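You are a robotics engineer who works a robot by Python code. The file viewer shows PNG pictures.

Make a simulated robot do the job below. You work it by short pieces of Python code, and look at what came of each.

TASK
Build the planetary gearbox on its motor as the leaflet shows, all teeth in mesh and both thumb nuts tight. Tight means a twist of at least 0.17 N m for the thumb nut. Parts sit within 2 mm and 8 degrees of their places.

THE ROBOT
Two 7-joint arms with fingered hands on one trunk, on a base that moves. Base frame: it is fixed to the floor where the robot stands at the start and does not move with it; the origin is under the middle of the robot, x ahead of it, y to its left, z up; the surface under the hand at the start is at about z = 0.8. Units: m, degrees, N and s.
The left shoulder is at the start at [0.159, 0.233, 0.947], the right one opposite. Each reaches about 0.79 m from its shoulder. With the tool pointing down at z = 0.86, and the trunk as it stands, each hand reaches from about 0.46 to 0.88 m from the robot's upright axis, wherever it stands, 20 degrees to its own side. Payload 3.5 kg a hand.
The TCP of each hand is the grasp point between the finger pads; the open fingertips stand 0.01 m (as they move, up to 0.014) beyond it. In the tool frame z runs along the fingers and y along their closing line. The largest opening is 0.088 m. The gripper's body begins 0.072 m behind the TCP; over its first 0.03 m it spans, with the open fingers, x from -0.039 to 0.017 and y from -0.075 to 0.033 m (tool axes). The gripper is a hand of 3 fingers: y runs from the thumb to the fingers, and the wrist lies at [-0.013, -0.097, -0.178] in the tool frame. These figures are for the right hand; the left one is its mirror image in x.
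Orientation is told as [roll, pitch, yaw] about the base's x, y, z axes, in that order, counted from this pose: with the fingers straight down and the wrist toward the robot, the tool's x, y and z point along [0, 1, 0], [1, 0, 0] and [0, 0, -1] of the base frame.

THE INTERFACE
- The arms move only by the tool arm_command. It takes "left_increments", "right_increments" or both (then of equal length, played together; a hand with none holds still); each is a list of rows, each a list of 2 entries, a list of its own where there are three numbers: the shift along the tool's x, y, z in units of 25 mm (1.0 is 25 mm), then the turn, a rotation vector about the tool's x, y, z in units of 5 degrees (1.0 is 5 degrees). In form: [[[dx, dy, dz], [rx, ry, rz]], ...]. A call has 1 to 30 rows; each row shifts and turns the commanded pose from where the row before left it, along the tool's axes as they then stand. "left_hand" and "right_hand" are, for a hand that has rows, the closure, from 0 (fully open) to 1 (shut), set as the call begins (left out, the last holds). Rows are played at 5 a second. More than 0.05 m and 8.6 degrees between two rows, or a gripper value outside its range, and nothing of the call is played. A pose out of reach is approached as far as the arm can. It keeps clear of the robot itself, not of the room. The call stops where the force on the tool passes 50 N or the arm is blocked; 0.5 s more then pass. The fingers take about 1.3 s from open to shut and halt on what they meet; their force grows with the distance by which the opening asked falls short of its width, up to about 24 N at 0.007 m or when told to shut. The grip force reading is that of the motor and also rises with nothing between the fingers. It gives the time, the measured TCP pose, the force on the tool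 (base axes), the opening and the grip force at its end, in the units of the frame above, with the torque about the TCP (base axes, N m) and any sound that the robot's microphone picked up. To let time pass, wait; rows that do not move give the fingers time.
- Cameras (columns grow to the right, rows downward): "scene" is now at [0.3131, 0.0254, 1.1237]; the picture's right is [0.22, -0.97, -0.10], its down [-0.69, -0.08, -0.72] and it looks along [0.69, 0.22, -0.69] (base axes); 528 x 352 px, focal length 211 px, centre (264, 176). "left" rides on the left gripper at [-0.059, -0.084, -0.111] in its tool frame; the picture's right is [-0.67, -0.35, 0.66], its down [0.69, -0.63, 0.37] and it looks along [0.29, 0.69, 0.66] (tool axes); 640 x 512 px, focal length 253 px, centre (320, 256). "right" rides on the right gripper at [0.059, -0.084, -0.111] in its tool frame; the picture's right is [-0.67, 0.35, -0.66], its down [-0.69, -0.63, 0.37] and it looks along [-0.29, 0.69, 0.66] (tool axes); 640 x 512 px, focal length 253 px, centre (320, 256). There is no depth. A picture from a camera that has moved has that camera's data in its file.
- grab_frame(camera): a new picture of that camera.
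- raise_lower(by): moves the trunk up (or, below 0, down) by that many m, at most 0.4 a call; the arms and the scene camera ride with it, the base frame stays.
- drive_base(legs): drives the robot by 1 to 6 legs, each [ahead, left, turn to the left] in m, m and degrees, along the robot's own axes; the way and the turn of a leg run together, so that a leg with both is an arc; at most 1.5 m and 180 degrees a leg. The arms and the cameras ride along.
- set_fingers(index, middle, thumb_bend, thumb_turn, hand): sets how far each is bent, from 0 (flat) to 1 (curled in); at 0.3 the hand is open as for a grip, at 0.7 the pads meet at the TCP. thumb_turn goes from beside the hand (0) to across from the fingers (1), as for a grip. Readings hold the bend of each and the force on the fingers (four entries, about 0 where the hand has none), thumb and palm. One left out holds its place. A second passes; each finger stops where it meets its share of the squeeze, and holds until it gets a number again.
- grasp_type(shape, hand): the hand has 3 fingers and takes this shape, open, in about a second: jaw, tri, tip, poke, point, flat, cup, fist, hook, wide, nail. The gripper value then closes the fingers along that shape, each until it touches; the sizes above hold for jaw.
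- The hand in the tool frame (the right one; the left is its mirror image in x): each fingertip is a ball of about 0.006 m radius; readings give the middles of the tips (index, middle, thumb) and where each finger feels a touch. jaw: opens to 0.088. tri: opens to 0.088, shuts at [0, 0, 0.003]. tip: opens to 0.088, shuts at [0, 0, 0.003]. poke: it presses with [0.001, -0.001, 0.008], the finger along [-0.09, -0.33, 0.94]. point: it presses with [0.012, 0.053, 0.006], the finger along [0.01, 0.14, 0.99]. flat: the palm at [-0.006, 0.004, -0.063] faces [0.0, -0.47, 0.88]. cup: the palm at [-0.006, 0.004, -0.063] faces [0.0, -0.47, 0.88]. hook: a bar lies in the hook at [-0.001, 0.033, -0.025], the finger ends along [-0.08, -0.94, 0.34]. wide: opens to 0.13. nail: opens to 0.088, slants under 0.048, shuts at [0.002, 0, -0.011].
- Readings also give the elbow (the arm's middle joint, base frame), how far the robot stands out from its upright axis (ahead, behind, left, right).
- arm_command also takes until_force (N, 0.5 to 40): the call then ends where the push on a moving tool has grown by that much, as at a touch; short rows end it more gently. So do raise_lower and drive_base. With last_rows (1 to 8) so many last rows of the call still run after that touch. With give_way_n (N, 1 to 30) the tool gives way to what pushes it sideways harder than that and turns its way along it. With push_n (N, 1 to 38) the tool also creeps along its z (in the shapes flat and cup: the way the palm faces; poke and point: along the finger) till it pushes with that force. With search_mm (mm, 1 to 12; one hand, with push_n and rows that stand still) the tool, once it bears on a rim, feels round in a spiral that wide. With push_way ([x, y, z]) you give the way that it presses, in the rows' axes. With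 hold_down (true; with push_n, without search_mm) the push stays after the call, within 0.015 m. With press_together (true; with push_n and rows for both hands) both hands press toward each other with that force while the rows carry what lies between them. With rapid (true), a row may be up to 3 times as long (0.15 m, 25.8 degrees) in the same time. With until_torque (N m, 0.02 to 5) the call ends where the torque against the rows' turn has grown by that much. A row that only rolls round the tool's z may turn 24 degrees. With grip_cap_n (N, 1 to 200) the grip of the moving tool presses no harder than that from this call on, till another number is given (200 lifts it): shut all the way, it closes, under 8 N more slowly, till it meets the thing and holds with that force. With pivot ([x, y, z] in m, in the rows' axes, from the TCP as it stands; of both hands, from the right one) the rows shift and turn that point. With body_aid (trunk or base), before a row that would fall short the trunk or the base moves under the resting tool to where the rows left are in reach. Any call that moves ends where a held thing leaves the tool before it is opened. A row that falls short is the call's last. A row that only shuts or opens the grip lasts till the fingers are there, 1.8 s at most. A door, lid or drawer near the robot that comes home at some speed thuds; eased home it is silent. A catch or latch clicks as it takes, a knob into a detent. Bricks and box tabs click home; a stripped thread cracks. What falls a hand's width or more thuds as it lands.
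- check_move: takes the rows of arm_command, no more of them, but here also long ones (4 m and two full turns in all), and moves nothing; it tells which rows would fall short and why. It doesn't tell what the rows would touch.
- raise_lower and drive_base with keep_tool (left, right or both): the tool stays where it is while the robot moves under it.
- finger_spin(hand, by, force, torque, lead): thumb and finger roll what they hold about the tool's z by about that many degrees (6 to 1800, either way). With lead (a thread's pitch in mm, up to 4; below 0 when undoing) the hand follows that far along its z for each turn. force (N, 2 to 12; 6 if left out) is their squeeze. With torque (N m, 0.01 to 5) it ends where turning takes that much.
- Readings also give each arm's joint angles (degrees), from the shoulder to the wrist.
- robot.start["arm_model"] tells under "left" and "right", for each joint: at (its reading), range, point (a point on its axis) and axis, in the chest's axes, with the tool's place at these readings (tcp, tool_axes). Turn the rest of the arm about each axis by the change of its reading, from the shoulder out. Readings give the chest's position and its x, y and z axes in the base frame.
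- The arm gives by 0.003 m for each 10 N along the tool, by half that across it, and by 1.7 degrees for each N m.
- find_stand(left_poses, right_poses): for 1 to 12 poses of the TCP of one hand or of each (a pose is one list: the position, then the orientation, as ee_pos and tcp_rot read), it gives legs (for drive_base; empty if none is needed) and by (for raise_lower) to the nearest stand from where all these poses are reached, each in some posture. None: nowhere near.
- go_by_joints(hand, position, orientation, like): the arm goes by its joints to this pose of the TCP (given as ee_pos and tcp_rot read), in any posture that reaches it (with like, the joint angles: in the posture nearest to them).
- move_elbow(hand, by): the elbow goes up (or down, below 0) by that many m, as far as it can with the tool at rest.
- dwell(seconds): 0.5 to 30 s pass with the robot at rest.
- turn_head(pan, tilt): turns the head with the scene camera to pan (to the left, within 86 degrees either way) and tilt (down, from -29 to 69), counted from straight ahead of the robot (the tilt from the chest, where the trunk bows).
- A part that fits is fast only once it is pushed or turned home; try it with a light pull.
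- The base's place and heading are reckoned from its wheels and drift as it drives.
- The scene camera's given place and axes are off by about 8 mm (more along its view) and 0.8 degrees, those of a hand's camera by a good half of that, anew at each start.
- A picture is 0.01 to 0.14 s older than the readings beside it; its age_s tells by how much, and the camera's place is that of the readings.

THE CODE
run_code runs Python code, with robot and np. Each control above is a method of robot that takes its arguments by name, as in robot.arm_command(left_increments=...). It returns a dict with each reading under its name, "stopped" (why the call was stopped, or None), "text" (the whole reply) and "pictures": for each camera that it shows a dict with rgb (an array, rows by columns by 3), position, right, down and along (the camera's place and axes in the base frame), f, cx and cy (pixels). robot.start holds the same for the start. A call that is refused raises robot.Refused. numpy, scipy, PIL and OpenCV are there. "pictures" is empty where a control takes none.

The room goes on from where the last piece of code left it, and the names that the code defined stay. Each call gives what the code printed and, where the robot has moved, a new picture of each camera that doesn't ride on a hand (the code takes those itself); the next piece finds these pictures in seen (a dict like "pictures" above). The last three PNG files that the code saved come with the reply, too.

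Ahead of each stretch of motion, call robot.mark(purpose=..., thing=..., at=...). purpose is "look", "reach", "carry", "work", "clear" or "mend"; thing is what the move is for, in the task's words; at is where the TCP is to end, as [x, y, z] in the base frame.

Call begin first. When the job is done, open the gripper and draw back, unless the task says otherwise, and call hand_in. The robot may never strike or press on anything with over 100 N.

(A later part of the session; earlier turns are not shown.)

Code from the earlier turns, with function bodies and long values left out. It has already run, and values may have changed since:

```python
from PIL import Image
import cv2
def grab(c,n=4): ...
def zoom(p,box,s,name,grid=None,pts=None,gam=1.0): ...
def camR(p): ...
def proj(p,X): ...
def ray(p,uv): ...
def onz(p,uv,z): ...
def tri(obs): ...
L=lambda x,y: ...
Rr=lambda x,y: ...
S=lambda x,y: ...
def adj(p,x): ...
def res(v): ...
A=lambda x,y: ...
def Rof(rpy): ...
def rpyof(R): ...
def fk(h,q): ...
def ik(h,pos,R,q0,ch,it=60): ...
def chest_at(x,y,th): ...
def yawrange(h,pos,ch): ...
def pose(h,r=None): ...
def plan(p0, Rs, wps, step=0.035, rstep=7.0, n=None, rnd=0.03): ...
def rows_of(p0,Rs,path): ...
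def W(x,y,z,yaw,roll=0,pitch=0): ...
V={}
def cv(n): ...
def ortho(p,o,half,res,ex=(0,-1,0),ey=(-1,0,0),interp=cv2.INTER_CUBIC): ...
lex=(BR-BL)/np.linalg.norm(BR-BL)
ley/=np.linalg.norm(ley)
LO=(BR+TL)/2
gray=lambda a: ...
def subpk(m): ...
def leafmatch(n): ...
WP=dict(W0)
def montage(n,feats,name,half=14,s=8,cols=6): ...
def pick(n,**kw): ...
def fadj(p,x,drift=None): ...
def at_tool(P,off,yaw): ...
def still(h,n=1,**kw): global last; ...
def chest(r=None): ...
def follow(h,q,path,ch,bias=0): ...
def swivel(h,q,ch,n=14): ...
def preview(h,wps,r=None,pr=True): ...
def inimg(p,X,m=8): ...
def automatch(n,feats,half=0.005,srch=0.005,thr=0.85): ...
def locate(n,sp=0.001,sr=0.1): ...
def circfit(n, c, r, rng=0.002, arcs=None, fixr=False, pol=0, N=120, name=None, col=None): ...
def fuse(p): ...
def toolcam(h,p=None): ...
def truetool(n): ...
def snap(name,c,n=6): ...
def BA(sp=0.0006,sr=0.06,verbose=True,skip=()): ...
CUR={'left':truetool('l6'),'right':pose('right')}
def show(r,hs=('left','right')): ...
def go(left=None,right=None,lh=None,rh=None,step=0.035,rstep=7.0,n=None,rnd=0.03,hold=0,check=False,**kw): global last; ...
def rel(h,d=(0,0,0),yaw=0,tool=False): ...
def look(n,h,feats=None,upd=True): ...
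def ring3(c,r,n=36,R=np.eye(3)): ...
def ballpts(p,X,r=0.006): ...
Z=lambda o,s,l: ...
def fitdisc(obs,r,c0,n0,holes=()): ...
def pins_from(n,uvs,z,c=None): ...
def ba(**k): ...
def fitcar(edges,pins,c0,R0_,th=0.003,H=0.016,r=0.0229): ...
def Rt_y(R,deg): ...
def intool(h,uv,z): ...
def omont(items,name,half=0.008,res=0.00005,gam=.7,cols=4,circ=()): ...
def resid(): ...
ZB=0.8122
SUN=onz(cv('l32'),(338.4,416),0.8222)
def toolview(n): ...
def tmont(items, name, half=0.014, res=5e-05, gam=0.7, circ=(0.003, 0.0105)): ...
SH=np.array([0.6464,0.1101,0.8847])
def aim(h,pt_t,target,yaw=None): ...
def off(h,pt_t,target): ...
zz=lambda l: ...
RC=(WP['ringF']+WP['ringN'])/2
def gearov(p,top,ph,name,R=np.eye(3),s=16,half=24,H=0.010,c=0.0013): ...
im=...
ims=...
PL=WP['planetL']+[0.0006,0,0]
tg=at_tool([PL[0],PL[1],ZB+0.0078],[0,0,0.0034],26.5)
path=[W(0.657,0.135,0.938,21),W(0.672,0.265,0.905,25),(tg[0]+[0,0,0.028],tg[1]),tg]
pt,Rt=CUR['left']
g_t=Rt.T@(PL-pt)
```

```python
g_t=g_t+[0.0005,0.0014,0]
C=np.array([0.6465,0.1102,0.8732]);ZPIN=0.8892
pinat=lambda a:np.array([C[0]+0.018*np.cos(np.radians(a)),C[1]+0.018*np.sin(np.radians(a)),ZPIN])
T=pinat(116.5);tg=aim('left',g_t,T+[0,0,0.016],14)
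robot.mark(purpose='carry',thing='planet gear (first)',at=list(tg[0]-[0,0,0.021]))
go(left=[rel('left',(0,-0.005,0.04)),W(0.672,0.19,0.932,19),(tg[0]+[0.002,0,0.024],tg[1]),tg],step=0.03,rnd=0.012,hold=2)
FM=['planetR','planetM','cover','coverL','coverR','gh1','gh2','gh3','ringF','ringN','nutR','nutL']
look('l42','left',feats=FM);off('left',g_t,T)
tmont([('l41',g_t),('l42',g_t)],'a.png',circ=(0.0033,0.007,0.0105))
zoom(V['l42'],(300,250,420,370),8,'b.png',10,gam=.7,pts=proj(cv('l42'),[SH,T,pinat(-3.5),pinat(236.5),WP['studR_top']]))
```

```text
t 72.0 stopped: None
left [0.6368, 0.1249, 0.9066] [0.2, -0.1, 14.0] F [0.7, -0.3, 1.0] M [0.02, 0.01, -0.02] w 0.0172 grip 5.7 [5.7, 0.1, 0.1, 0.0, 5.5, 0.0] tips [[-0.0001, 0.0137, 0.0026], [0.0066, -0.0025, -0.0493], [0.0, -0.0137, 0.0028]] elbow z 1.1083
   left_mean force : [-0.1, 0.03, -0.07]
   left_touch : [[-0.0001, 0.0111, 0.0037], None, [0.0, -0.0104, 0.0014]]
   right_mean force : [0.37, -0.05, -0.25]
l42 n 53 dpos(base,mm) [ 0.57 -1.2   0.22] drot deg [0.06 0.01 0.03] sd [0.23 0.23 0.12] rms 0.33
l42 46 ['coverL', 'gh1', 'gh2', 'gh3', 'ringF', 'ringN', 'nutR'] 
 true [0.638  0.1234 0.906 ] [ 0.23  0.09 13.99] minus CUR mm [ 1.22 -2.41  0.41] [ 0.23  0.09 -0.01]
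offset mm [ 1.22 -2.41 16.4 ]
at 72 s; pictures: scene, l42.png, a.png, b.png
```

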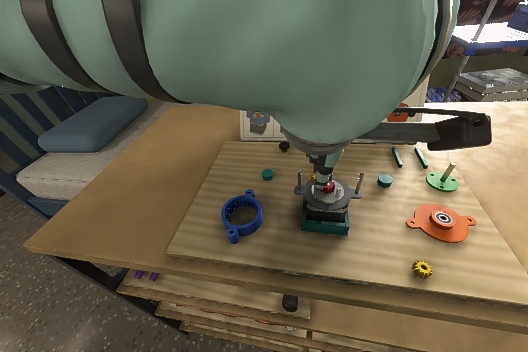

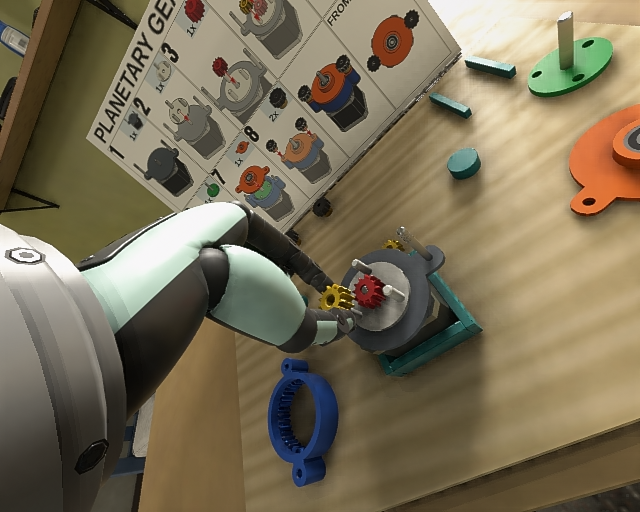

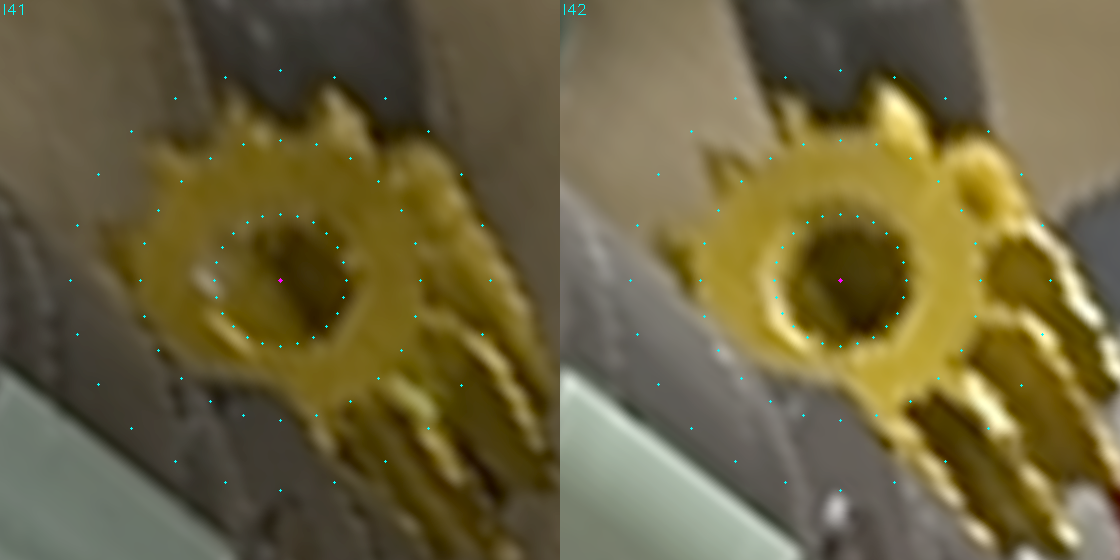

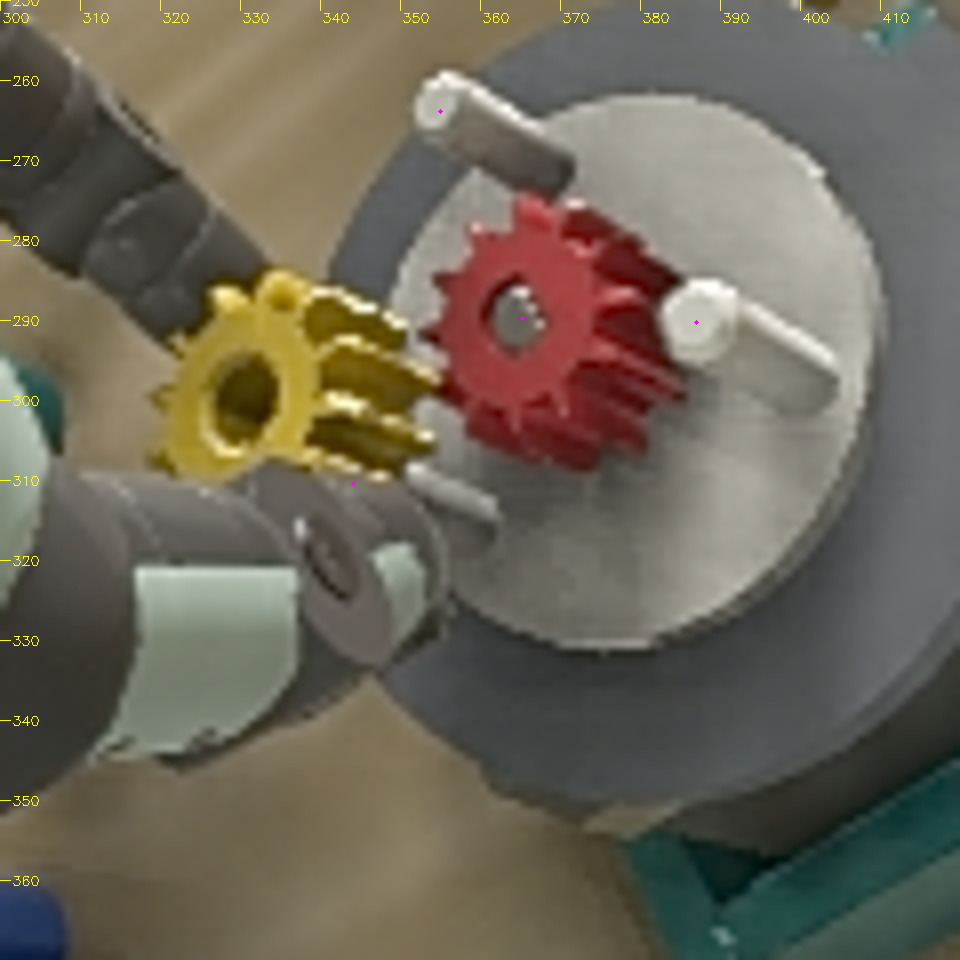

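```python
g_t=g_t+[0.0001,0.0002,0]
go(left=[aim('left',g_t,T+[0,0,0.012],12)],n=2,hold=2)
look('l43','left',feats=FM);off('left',g_t,T)
```

```text
t 73.0 stopped: None
left [0.6374, 0.128, 0.9005] [0.1, -0.4, 12.3] F [-0.3, 0.5, 0.2] M [0.02, -0.02, -0.04] w 0.0172 grip 5.7 [5.8, 0.0, 0.1, 0.0, 5.6, 0.0] tips [[-0.0001, 0.0137, 0.0026], [0.0066, -0.0025, -0.0493], [0.0, -0.0137, 0.0028]] elbow z 1.1024
   left_mean force : [-0.12, -0.38, 0.5]
   left_touch : [[-0.0002, 0.0109, 0.0027], None, [0.0004, -0.01, 0.0014]]
   right_mean force : [0.08, -0.13, -0.14]
l43 n 53 dpos(base,mm) [-0.45 -1.15  0.52] drot deg [ 0.03 -0.03  0.04] sd [0.24 0.21 0.12] rms 0.29
l43 46 ['coverL', 'gh1', 'gh2', 'gh3', 'ringF', 'ringN', 'nutR'] 
 true [0.6368 0.1266 0.9009] [ 0.13 -0.34 12.31] minus CUR mm [ 0.22  0.94 -0.69] [ 0.13 -0.34  0.31]
offset mm [ 0.22  0.96 11.32]
at 73 s; pictures: scene, l43.png
```

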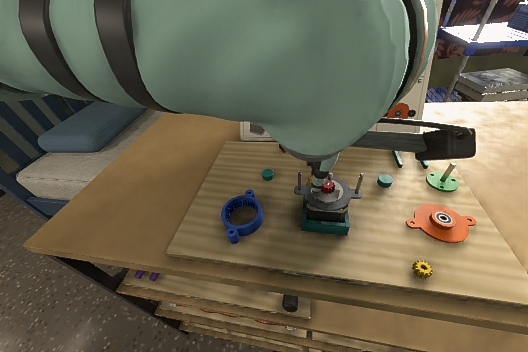

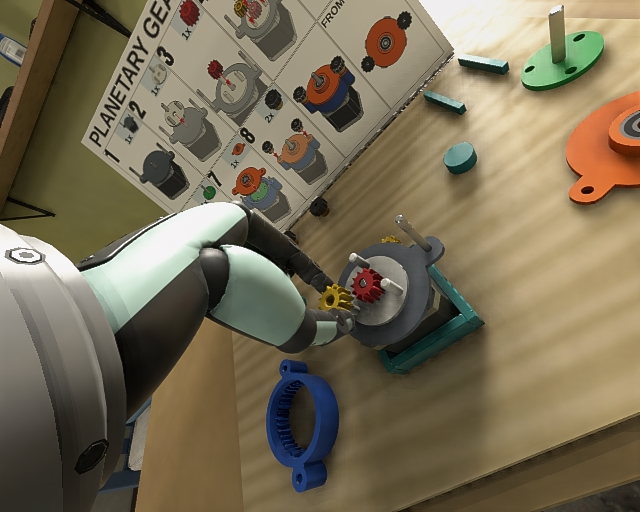

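```python
go(left=[rel('left',(-0.0002,-0.0007,-0.001)),rel('left',(-0.0002,-0.0007,-0.0185))],n=9,rnd=0.0005,until_force=3.0)
look('l44','left',feats=FM);off('left',g_t,T)
zoom(V['l44'],(300,250,420,370),8,'b.png',10,gam=.7)
tmont([('l43',g_t),('l44',g_t)],'a.png',circ=(0.0033,0.007,0.0105))
```

```text
t 75.6 stopped: stopped in row 9 (left hand): the force on the tool changed by as much as was asked; the commanded pose now lies on the row's line, as far along as the tool got
left [0.6359, 0.1283, 0.8846] [0.1, -0.4, 12.4] F [0.7, 0.1, 1.9] M [-0.01, -0.03, -0.01] w 0.0172 grip 5.5 [6.0, 0.1, 0.0, 0.0, 5.3, 0.0] tips [[0.0004, 0.0131, 0.0038], [0.0066, -0.002, -0.05], [0.0, -0.0137, 0.0028]] elbow z 1.092
   left_touch : [[0.0008, 0.0101, 0.0025], None, [0.0002, -0.0104, 0.0023]]
   stopped in row 9 (left hand) : the force on the tool changed by as much as was asked; the commanded pose now lies on the row's line, as far along as the tool got
 CUR from reading left
l44 n 50 dpos(base,mm) [ 0.96 -1.86  0.22] drot deg [-0.    0.04  0.04] sd [0.2  0.24 0.12] rms 0.29
l44 43 ['coverL', 'gh1', 'gh2', 'gh3', 'ringF', 'ringN', 'nutR'] 
 true [0.6366 0.1261 0.8847] [ 0.12 -0.36 12.31] minus CUR mm [ 0.69 -2.25  0.12] [ 0.02  0.04 -0.09]
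offset mm [-0.03  0.38 -4.9 ]
at 76 s; pictures: scene, l44.png, b.png, a.png
```

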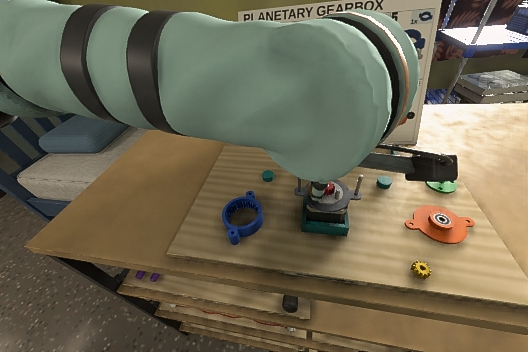

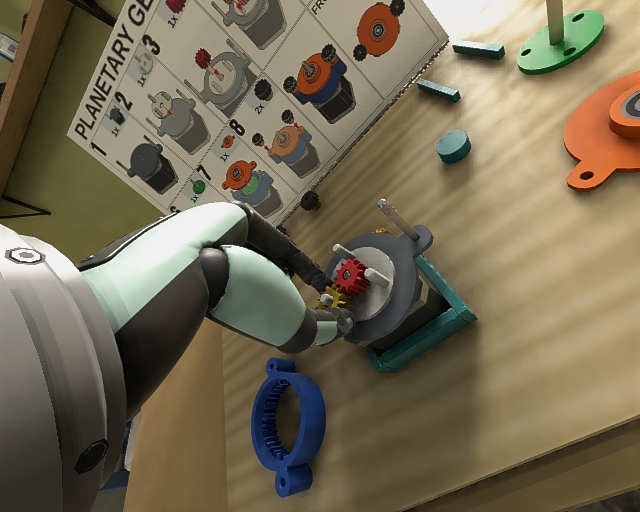

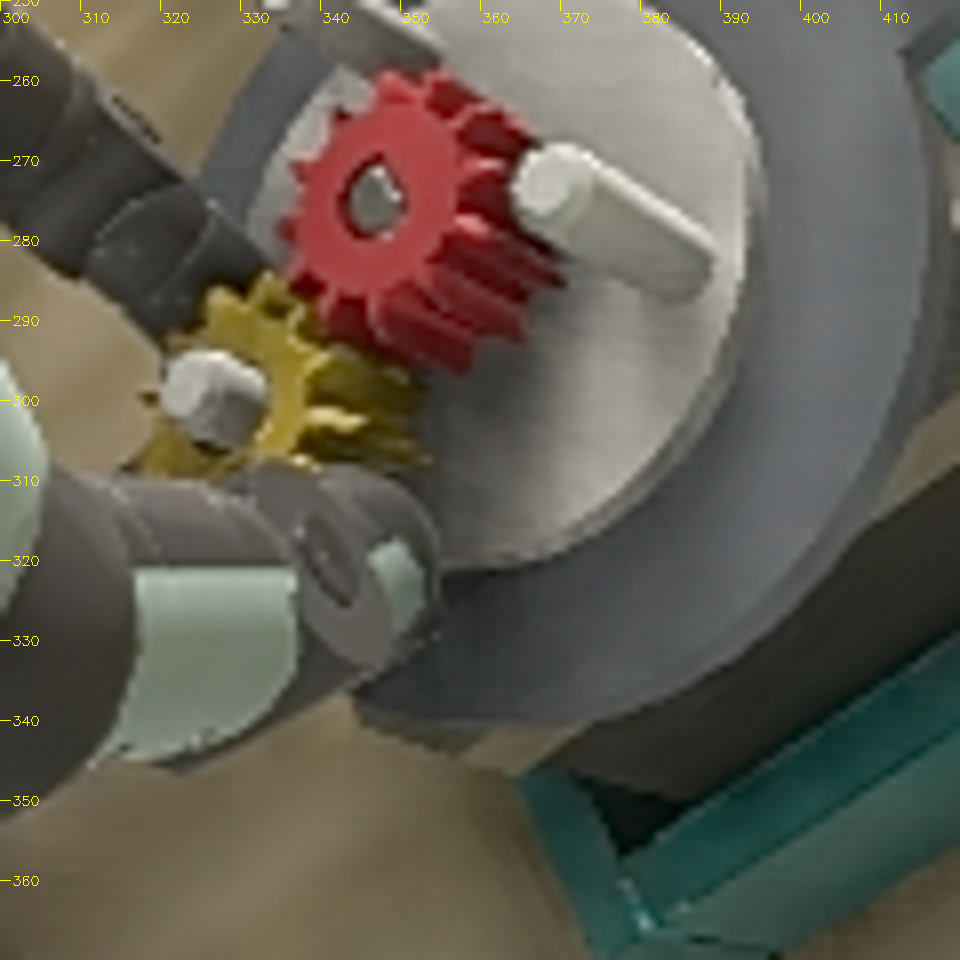

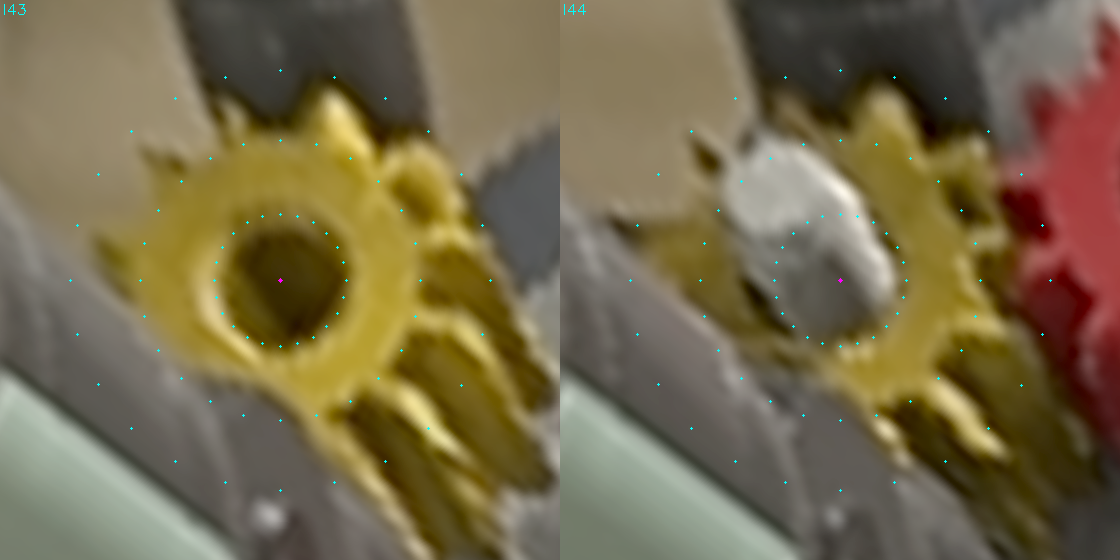

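```python
robot.mark(purpose='clear',thing='planet gear (first)',at=[0.636,0.12,0.925])
still('left',2,left_hand=0.66)
go(left=[rel('left',(0,0,0.02)),W(0.630,0.115,0.925,10)],step=0.02,rnd=0.005,hold=1)
look('l45','left',feats=FM)
zoom(V['l45'],(320,240,440,360),8,'b.png',10,gam=.7)
PR=WP['planetR']+[0,-0.0006,0]
tg=at_tool([PR[0],PR[1],ZB+0.0078],[0,0,0.0034],-16.5)
path=[W(0.60,0.03,0.925,-5),(tg[0]+[0,0,0.04],tg[1]),tg]
go(left=path,check=True)
```

```text
t 77.3 stopped: None
left [0.636, 0.1283, 0.8841] [0.1, -0.4, 12.4] F [0.0, 0.7, -0.2] M [0.03, 0.01, 0.01] w 0.0315 grip 0.2 [0.1, 0.1, 0.0, 0.0, 0.1, 0.0] tips [[0.0003, 0.0207, 0.0035], [0.0088, -0.0033, -0.0408], [0.0004, -0.0206, 0.0022]] elbow z 1.092
   left_mean force : [-0.21, 0.13, 0.97]
   right_mean force : [-0.17, -0.12, 0.15]
t 78.6 stopped: None
left [0.6291, 0.117, 0.926] [-0.4, 0.0, 9.8] F [0.3, 0.2, -0.6] M [-0.01, 0.0, 0.01] w 0.0315 grip 0.1 [0.1, 0.0, 0.0, 0.1, 0.0, 0.0] tips [[0.0003, 0.0207, 0.0035], [0.006, -0.0029, -0.0402], [0.0004, -0.0206, 0.0022]] elbow z 1.1122
l45 n 56 dpos(base,mm) [ 0.87 -1.13  0.62] drot deg [-0.02  0.02  0.06] sd [0.22 0.24 0.13] rms 0.26
l45 48 ['cover', 'coverL', 'gh1', 'gh2', 'gh3', 'ringF', 'ringN', 'nutR'] 
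 true [0.6307 0.1152 0.9256] [-0.38  0.09  9.7 ] minus CUR mm [0.71 0.23 0.61] [-0.38  0.09 -0.3 ]
[0.6   0.03  0.925] [ 0.  0. -5.] q [ 140.   39.  -76.  109.  116. -106.  125.] elbow [0.499 0.337 1.108]
[ 0.5888 -0.022   0.8634] [  0.   0. -16.] q [ 132.   30.  -76.  109.  103. -100.  119.] elbow [0.525 0.302 1.058]
[ 0.5888 -0.022   0.8234] [  0.   0. -16.] q [128.  28. -78. 111.  97. -99. 122.] elbow [0.533 0.3   1.034]
every row is in reach
left fingertips at the last pose, as now bent (base frame): [[0.607, -0.027, 0.82], [0.586, -0.013, 0.863], [0.567, -0.015, 0.821]]
at 79 s; pictures: scene, l45.png, b.png
```

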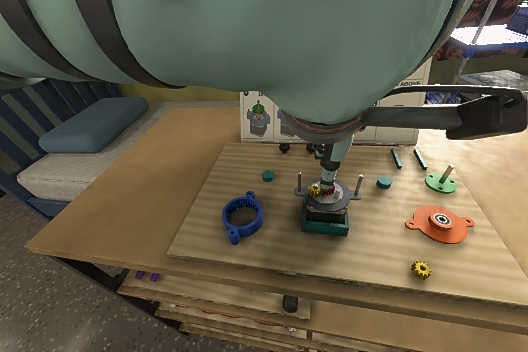

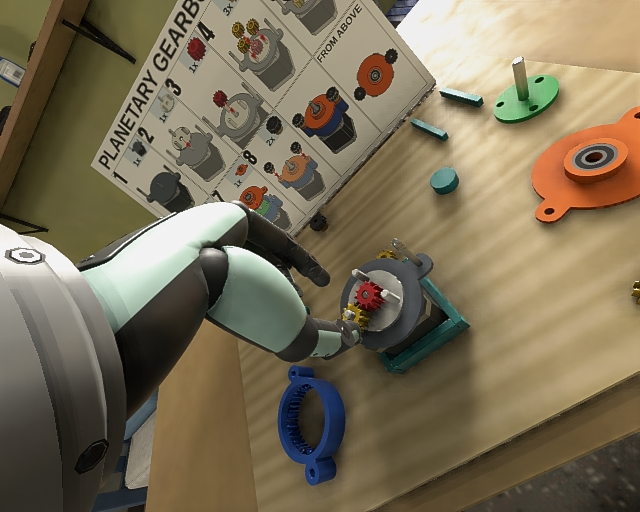

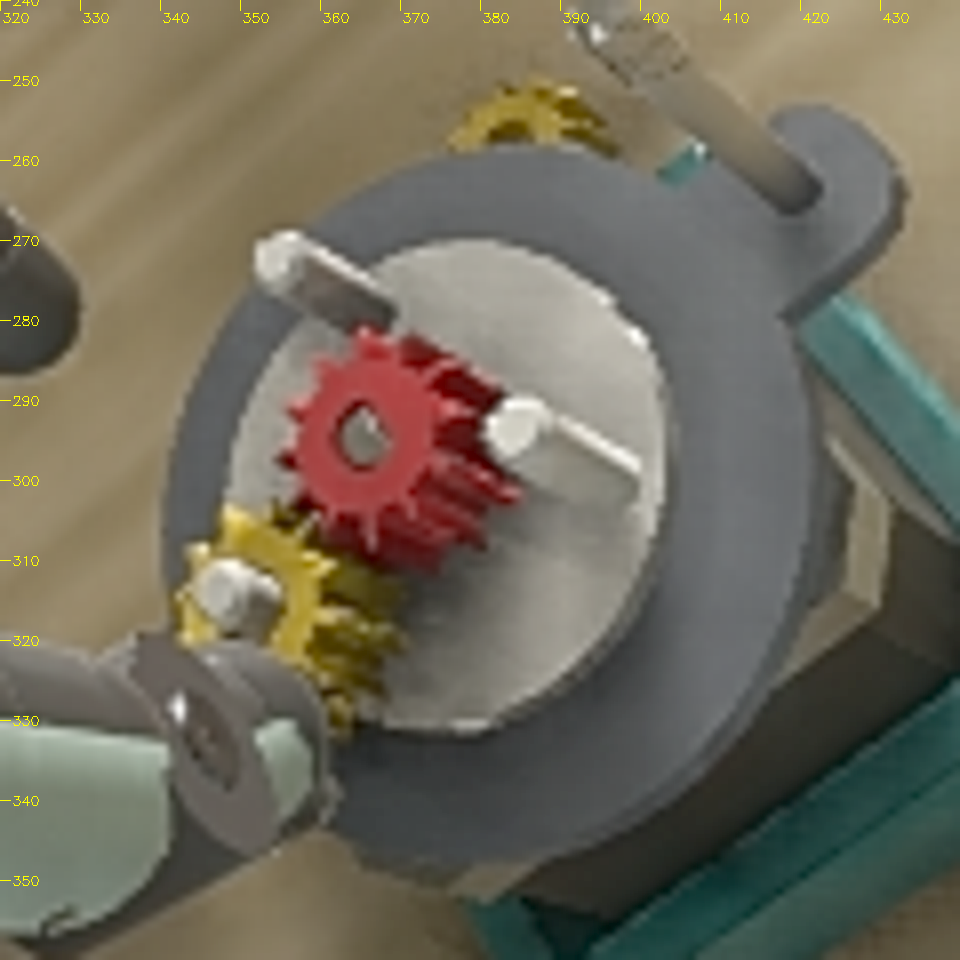

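```python
def pinfit(n,uvs,z=ZPIN):
    for q in uvs:
        X=onz(cv(n),q,z);d=X-C;print(X,np.linalg.norm(d[:2]).round(4),np.degrees(np.arctan2(*d[1::-1])).round(1))
pinfit('l45',Z((320,240),8,[(278,260),(512,430),(222,588)]))
omont([('l45',[C[0],C[1],0.8845])],'c.png',half=0.032,res=0.00008,circ=(0.007,0.018))
robot.mark(purpose='reach',thing='planet gear (right)',at=list(tg[0]))
go(left=path,lh=0.55,rnd=0.015,hold=2)
look('l46','left',feats=['cover','coverL','coverR','gh1','gh2','gh3'])
omont([('l46',PR)],'a.png',half=0.014,res=0.00004,circ=(0.0033,0.007,0.0105))
pt,Rt=CUR['left'];print(Rt.T@(PR-pt))
```

```text
[0.6649 0.1099 0.8892] 0.0184 -1.0
[0.6371 0.0963 0.8892] 0.0168 -124.0
[0.639  0.1269 0.8892] 0.0183 114.1
t 80.8 stopped: None
left [0.5884, -0.0194, 0.8231] [0.3, 0.1, -16.6] F [-0.5, -0.2, 0.4] M [-0.03, 0.02, 0.0] w 0.0392 grip 0.0 [0.1, 0.0, 0.1, 0.1, 0.1, 0.0] tips [[-0.0005, 0.0262, 0.0033], [0.0066, -0.0029, -0.0387], [-0.0005, -0.0263, 0.0026]] elbow z 1.0352
   left_mean force : [-0.06, -0.13, -0.11]
   right_mean force : [0.54, 0.14, 0.02]
l46 n 23 dpos(base,mm) [ 0.2  -0.83  0.33] drot deg [ 0.01 -0.02 -0.08] sd [0.25 0.33 0.41] rms 0.28
l46 18 ['cover', 'coverR', 'gh1', 'gh2', 'gh3'] 
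 true [ 0.5883 -0.0211  0.8236] [  0.2    0.17 -16.51] minus CUR mm [-0.54  0.95  0.16] [ 0.2   0.17 -0.01]
[-0.0008  0.0008  0.0014]
at 81 s; pictures: scene, c.png, l46.png, a.png
```

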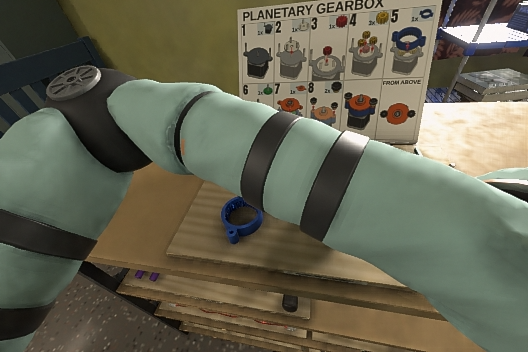

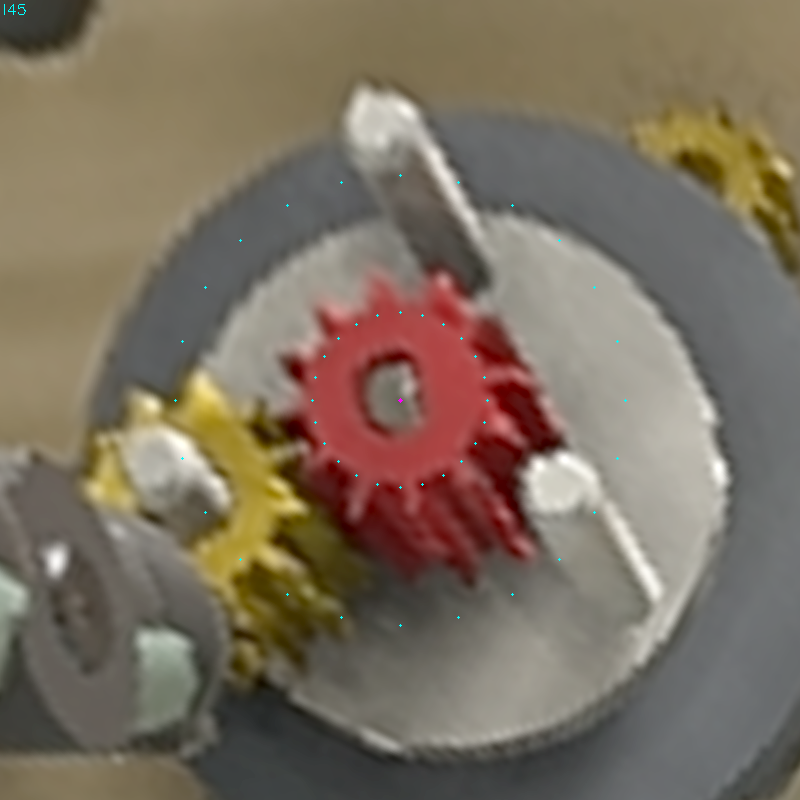

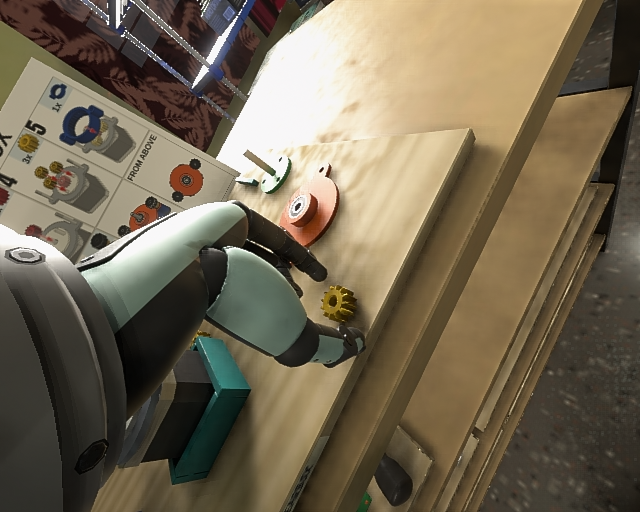

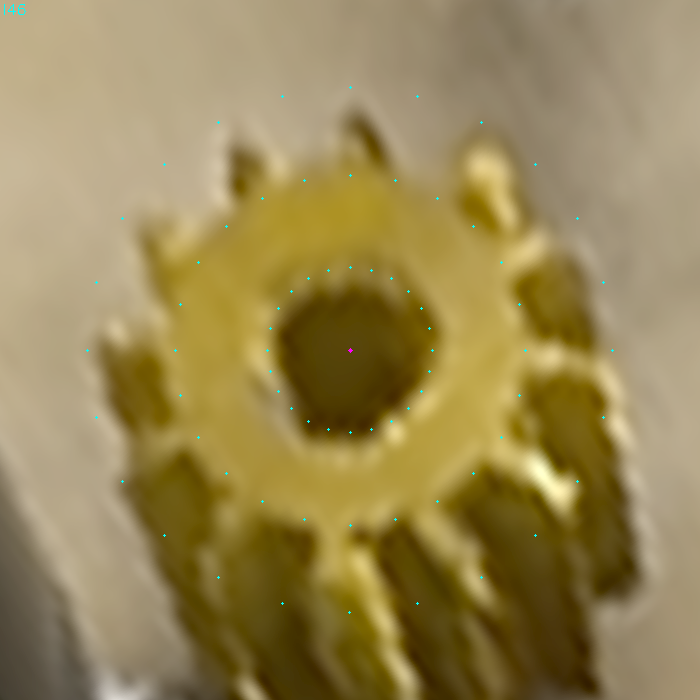

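```python
go(left=[rel('left',(-0.0004,0.0006,0.0006),tool=True)],n=1,hold=6,lh=1.0,grip_cap_n=6)
look('l47','left',feats=['cover','coverL','coverR','gh1','gh2','gh3'])
pt,Rt=CUR['left'];g_t=Rt.T@(PR-pt);print(g_t)
tmont([('l47',g_t)],'a.png',res=0.00004,circ=(0.0033,0.007,0.0105))
```

```text
t 83.6 stopped: None
left [0.5874, -0.0196, 0.8223] [0.3, 0.1, -16.6] F [-0.4, 0.7, 0.3] M [-0.01, 0.01, 0.02] w 0.0173 grip 5.7 [5.4, 0.0, 0.0, 0.0, 5.2, 0.0] tips [[-0.0011, 0.0136, 0.003], [0.0067, -0.002, -0.0491], [-0.0005, -0.0134, 0.0018]] elbow z 1.0277
   left_mean force : [-0.17, -0.16, -0.01]
   left_touch : [[-0.0009, 0.0105, 0.0036], None, [0.0001, -0.0096, 0.0028]]
   right_mean force : [-0.06, -0.17, -0.17]
l47 n 23 dpos(base,mm) [ 0.5  -1.36  0.7 ] drot deg [-0.05 -0.   -0.01] sd [0.25 0.33 0.42] rms 0.33
l47 18 ['cover', 'coverR', 'gh1', 'gh2', 'gh3'] 
 true [ 0.5884 -0.0218  0.823 ] [  0.16   0.21 -16.54] minus CUR mm [-0.3  -0.13  0.07] [-0.04  0.05 -0.03]
[-0.0002  0.0004  0.0009]
at 84 s; pictures: scene, l47.png, a.png
```

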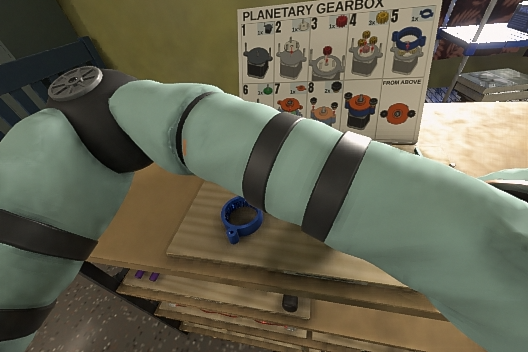

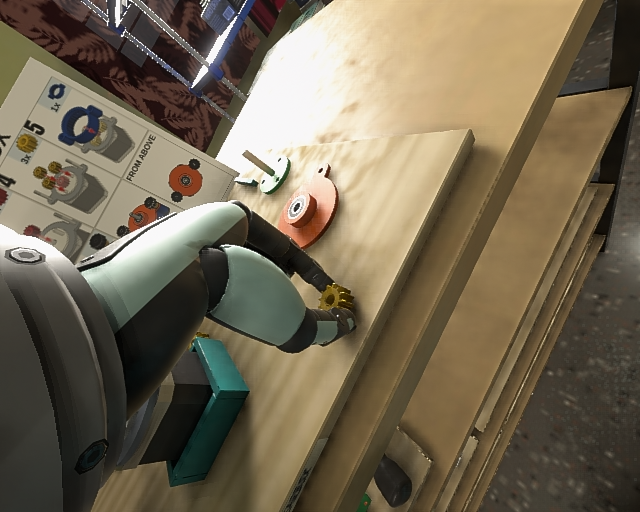

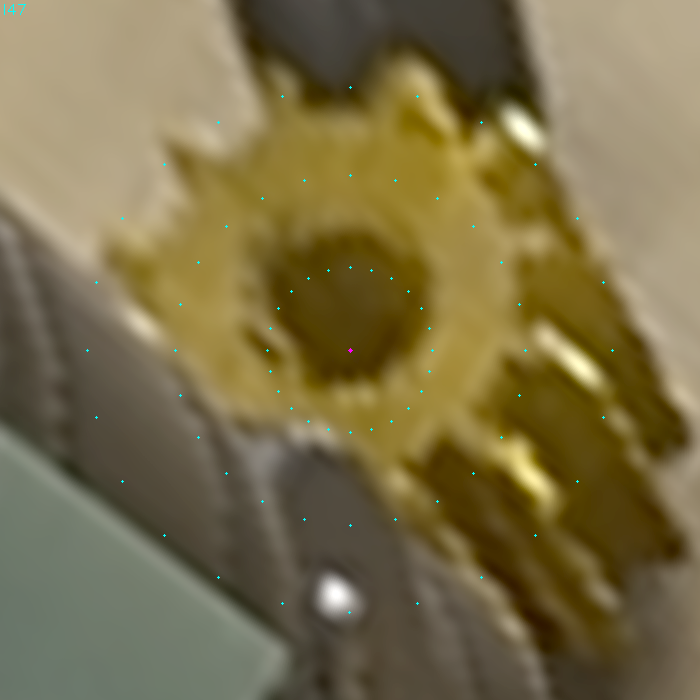

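```python
g_t=g_t+[0.0005,0.0021,0]
T=pinat(236.4);tg=aim('left',g_t,T+[0,0,0.016],-19.5)
robot.mark(purpose='carry',thing='planet gear (second)',at=list(tg[0]-[0,0,0.021]))
path=[rel('left',(0,0.005,0.05)),W(0.605,0.06,0.928,-18),(tg[0]+[-0.002,0,0.02],tg[1]),tg]
go(left=path,step=0.03,rnd=0.012,hold=2)
FM=['planetM','cover','coverL','coverR','gh1','gh2','gh3','ringF','ringN','nutR','nutL']
look('l48','left',feats=FM);off('left',g_t,T)
tmont([('l47',g_t),('l48',g_t)],'a.png',circ=(0.0033,0.007,0.0105))
zoom(V['l48'],(290,240,410,360),8,'b.png',10,gam=.7,pts=proj(cv('l48'),[SH,T,pinat(-3.6),pinat(116.4),WP['studR_top'],T-[0,0,0.016]]))
```

```text
t 86.1 stopped: None
left [0.6335, 0.0967, 0.9056] [-0.2, -0.1, -19.3] F [0.2, 1.0, 1.1] M [-0.03, -0.01, 0.0] w 0.0173 grip 6.0 [5.9, 0.0, 0.1, 0.0, 5.5, 0.1] tips [[-0.0011, 0.0136, 0.003], [0.0067, -0.002, -0.0491], [-0.0005, -0.0134, 0.0018]] elbow z 1.0459
   left_mean force : [0.29, -0.13, -0.54]
   left_touch : [[-0.0019, 0.0104, 0.0029], None, [0.0004, -0.0104, 0.0016]]
   right_mean force : [-0.3, 0.12, 0.02]
l48 n 38 dpos(base,mm) [-0.2  -0.5   0.27] drot deg [-0.01  0.07  0.02] sd [0.28 0.28 0.21] rms 0.52
l48 31 ['cover', 'coverL', 'coverR', 'gh1', 'gh2', 'gh3', 'ringF'] 
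 true [0.6333 0.0969 0.9051] [ -0.17  -0.04 -19.32] minus CUR mm [-0.68  1.13 -0.97] [-0.17 -0.04  0.18]
offset mm [-0.68  1.13 15.03]
at 86 s; pictures: scene, l48.png, a.png, b.png
```

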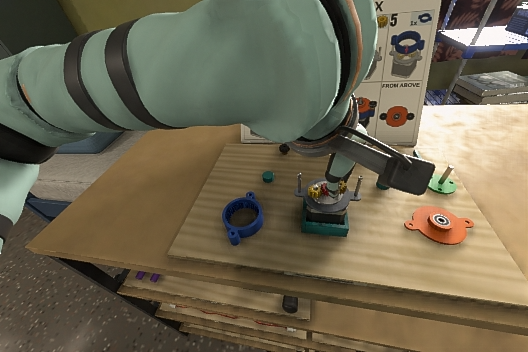

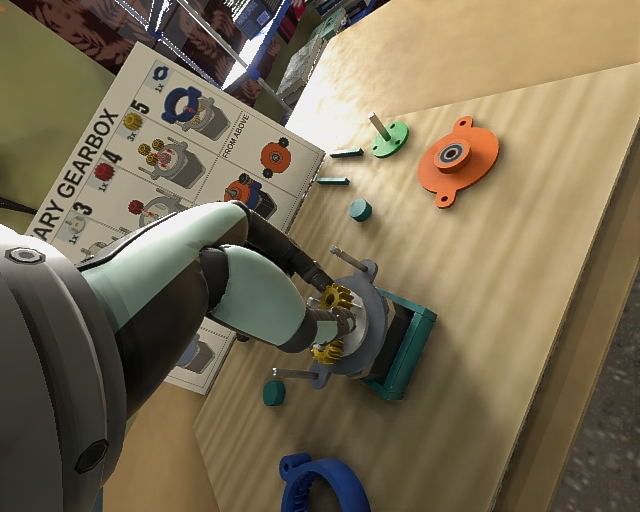

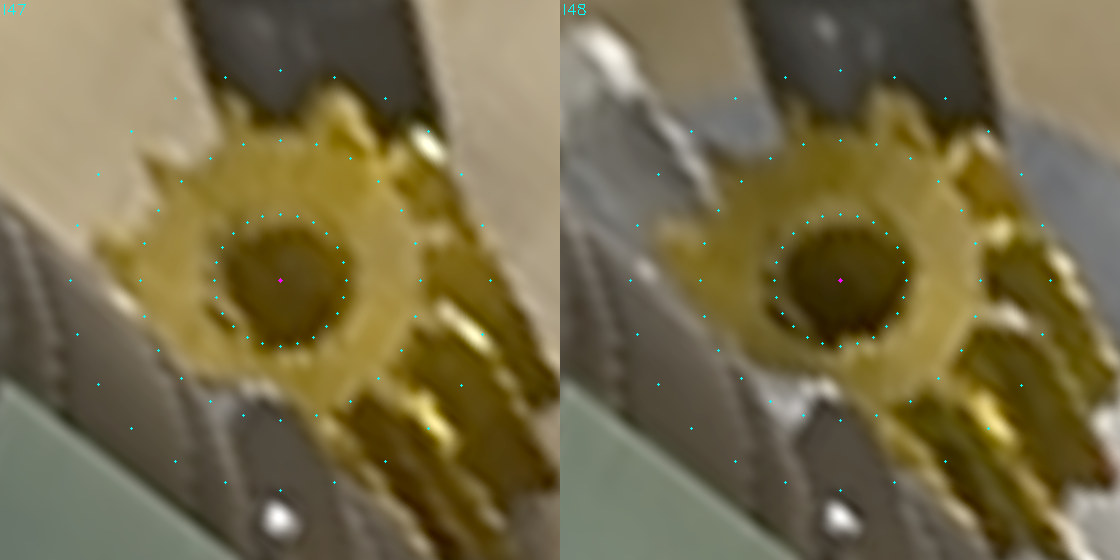

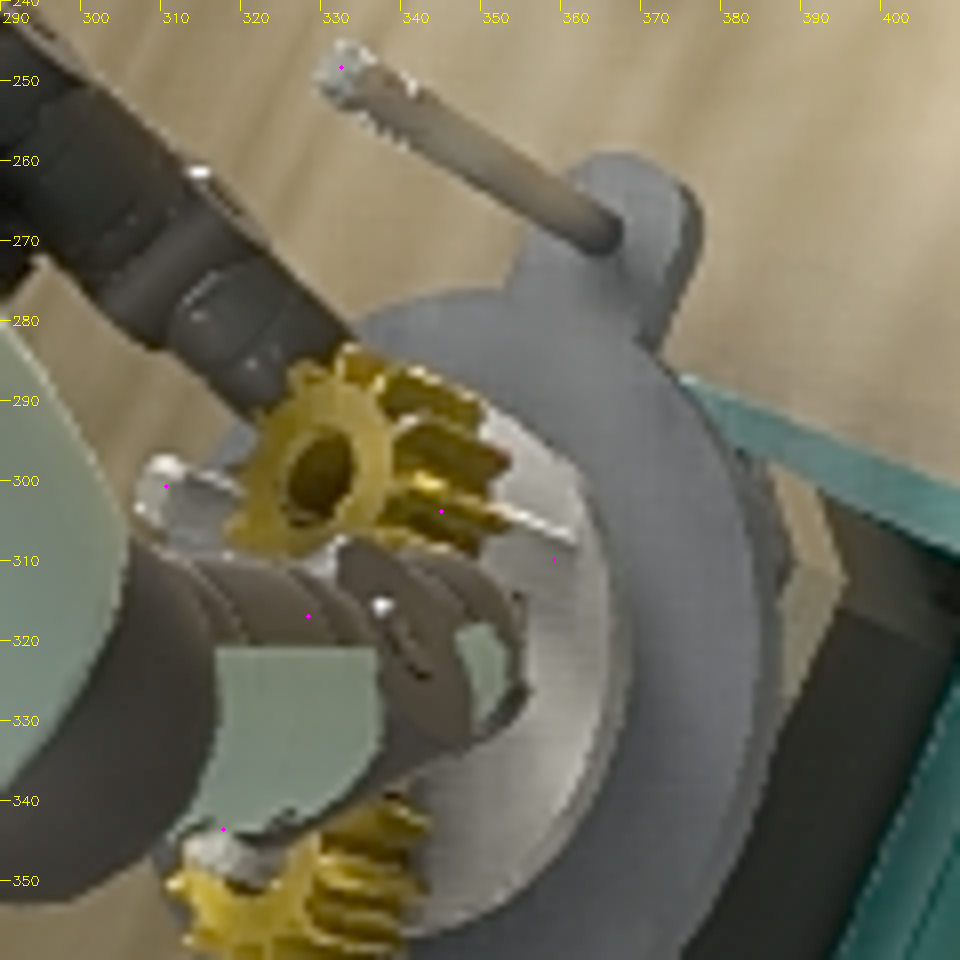

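```python
go(left=[aim('left',g_t,T+[0,0,0.0128],-19.5)],n=1,hold=2)
look('l49','left',feats=FM);off('left',g_t,T)
```

```text
t 86.8 stopped: None
left [0.6331, 0.0961, 0.9032] [-0.2, -0.1, -19.3] F [-0.1, -0.4, -0.2] M [0.03, 0.01, -0.01] w 0.0173 grip 5.4 [5.8, 0.0, 0.0, 0.0, 5.3, 0.1] tips [[-0.0011, 0.0136, 0.003], [0.0067, -0.002, -0.0491], [-0.0005, -0.0134, 0.0018]] elbow z 1.0409
   left_mean force : [-0.21, -0.64, -0.03]
   left_touch : [[-0.0003, 0.011, 0.003], None, [-0.0008, -0.0103, 0.0022]]
   right_mean force : [-0.37, 0.03, 0.21]
l49 n 37 dpos(base,mm) [ 0.16 -1.58  0.2 ] drot deg [-0.01 -0.01 -0.05] sd [0.31 0.28 0.2 ] rms 0.3
l49 30 ['cover', 'coverL', 'coverR', 'gh1', 'gh2', 'gh3', 'ringF'] 
 true [0.6332 0.0949 0.903 ] [ -0.15  -0.02 -19.3 ] minus CUR mm [-0.87 -0.86  0.09] [-0.15 -0.02  0.2 ]
offset mm [-0.87 -0.85 12.89]
at 87 s; pictures: scene, l49.png
```

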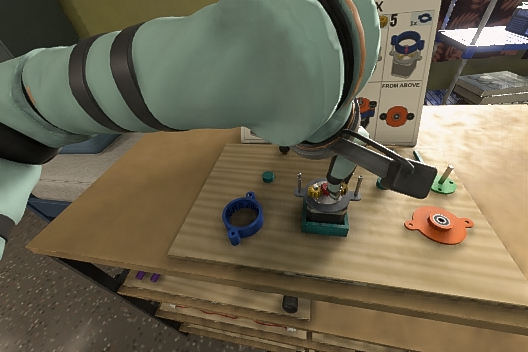

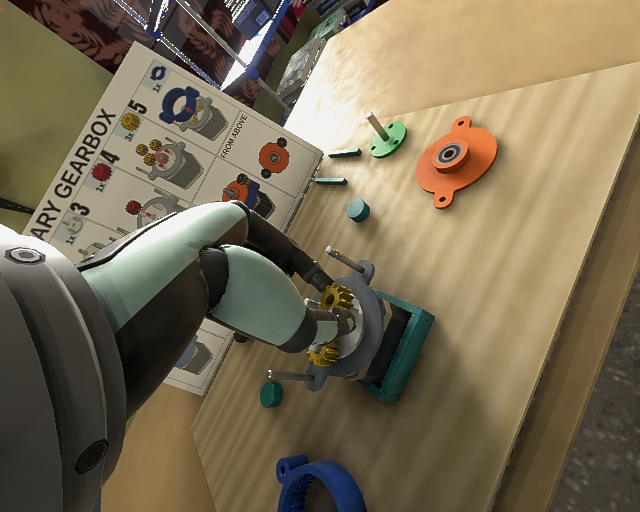

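```python
go(left=[rel('left',(0.0008,0.0008,-0.001)),rel('left',(0.0008,0.0008,-0.0195))],n=9,rnd=0.0005,until_force=3.0)
look('l50','left',feats=FM);off('left',g_t,T)
zoom(V['l50'],(290,240,410,360),8,'b.png',10,gam=.7)
```

```text
t 89.1 stopped: None
left [0.6341, 0.0985, 0.8833] [-0.2, -0.2, -19.3] F [0.4, -0.1, 1.8] M [0.03, 0.01, 0.02] w 0.0146 grip 6.1 [5.6, 0.0, 0.0, 0.1, 4.9, 0.0] tips [[-0.0016, 0.011, 0.0019], [0.0067, -0.002, -0.0491], [-0.0006, -0.01, 0.0014]] elbow z 1.0301
   left_touch : [[-0.0009, 0.0101, 0.004], None, [-0.0013, -0.0086, 0.0026]]
l50 n 35 dpos(base,mm) [ 0.36 -0.83  0.57] drot deg [ 0.01 -0.    0.01] sd [0.31 0.25 0.22] rms 0.18
l50 29 ['cover', 'coverL', 'coverR', 'gh1', 'gh2', 'gh3'] 
 true [0.6349 0.0964 0.8841] [ -0.16  -0.1  -19.33] minus CUR mm [0.92 0.71 0.6 ] [-0.01 -0.08 -0.03]
offset mm [ 0.85  0.65 -6.01]
at 89 s; pictures: scene, l50.png, b.png
```

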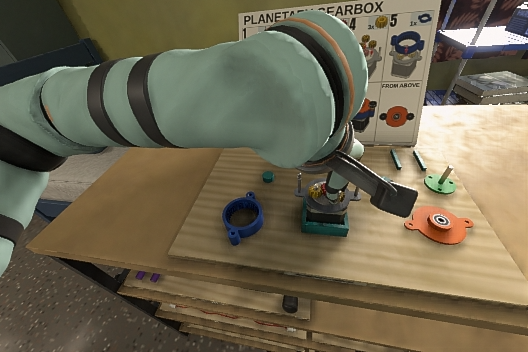

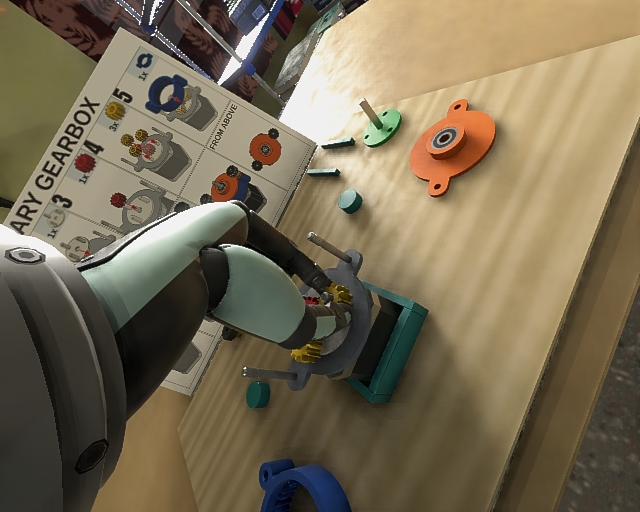

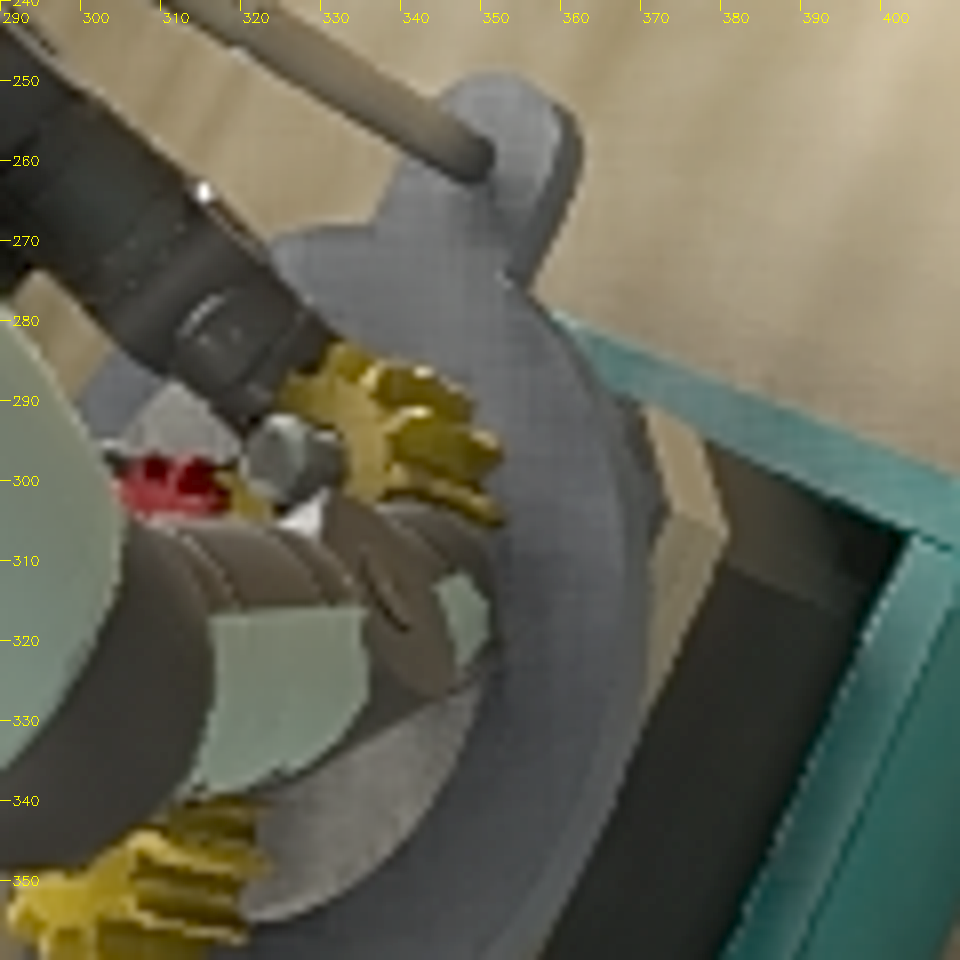

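```python
robot.mark(purpose='clear',thing='planet gear (second)',at=[0.645,0.1,0.93])
still('left',2,left_hand=0.66)
go(left=[rel('left',(0,0,0.025)),W(0.655,0.105,0.935,-35)],step=0.025,rnd=0.005,hold=1)
look('l51','left',feats=FM)
omont([('l51',[C[0],C[1],0.8845])],'c.png',half=0.032,res=0.00008,circ=(0.007,0.018))
PM=WP['planetM']+[0,-0.0003,0]
tg=at_tool([PM[0],PM[1],ZB+0.0078],[0,0,0.0034],-90.3)
path=[W(0.70,0.104,0.93,-80),(tg[0]+[0.002,0,0.07],tg[1]),tg]
go(left=path,check=True)
```

```text
t 90.8 stopped: None
left [0.6342, 0.0983, 0.8828] [-0.2, -0.1, -19.3] F [1.6, -0.2, -0.2] M [0.02, 0.0, -0.05] w 0.0296 grip 0.0 [0.5, 0.0, 0.1, 0.2, 0.1, 0.0] tips [[-0.0003, 0.0217, 0.0038], [0.0066, -0.0027, -0.0398], [-0.0007, -0.0225, 0.0019]] elbow z 1.0301
   left_mean force : [-0.13, -0.1, 1.39]
   left_touch : [[0.0043, 0.0233, 0.0087], None, None]
   right_mean force : [-0.05, -0.11, -0.07]
t 92.5 stopped: None
left [0.6547, 0.1058, 0.9339] [0.5, 0.1, -35.2] F [-0.4, 0.0, 0.3] M [0.0, 0.07, 0.01] w 0.0286 grip 0.1 [0.0, 0.1, 0.0, 0.0, 0.0, 0.1] tips [[-0.0002, 0.0208, 0.0045], [0.0066, -0.0027, -0.0398], [-0.0007, -0.0225, 0.0019]] elbow z 1.0308
l51 n 28 dpos(base,mm) [ 0.79 -0.23  0.8 ] drot deg [-0.1  -0.12 -0.02] sd [0.44 0.38 0.23] rms 0.27
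l51 21 ['cover', 'coverL', 'coverR', 'gh1', 'gh2', 'gh3', 'nutL'] 
 true [0.6557 0.1052 0.9343] [  0.35   0.1  -35.25] minus CUR mm [ 0.74  0.23 -0.67] [ 0.35  0.1  -0.25]
[0.7   0.104 0.93 ] [  0.   0. -80.] q [ 111.   41.  -46.   79.  133. -101.   10.] elbow [0.525 0.393 0.979]
[0.7097 0.103  0.8934] [  0.   0. -90.] q [ 107.   37.  -45.   74.  135. -105.   -3.] elbow [0.53  0.38  0.955]
[0.7077 0.103  0.8234] [  0.   0. -90.] q [ 99.  36. -45.  79. 127. -99.  -7.] elbow [0.524 0.389 0.908]
every row is in reach
left fingertips at the last pose, as now bent (base frame): [[0.706, 0.082, 0.82], [0.713, 0.106, 0.863], [0.706, 0.125, 0.82]]
at 93 s; pictures: scene, l51.png, c.png
```

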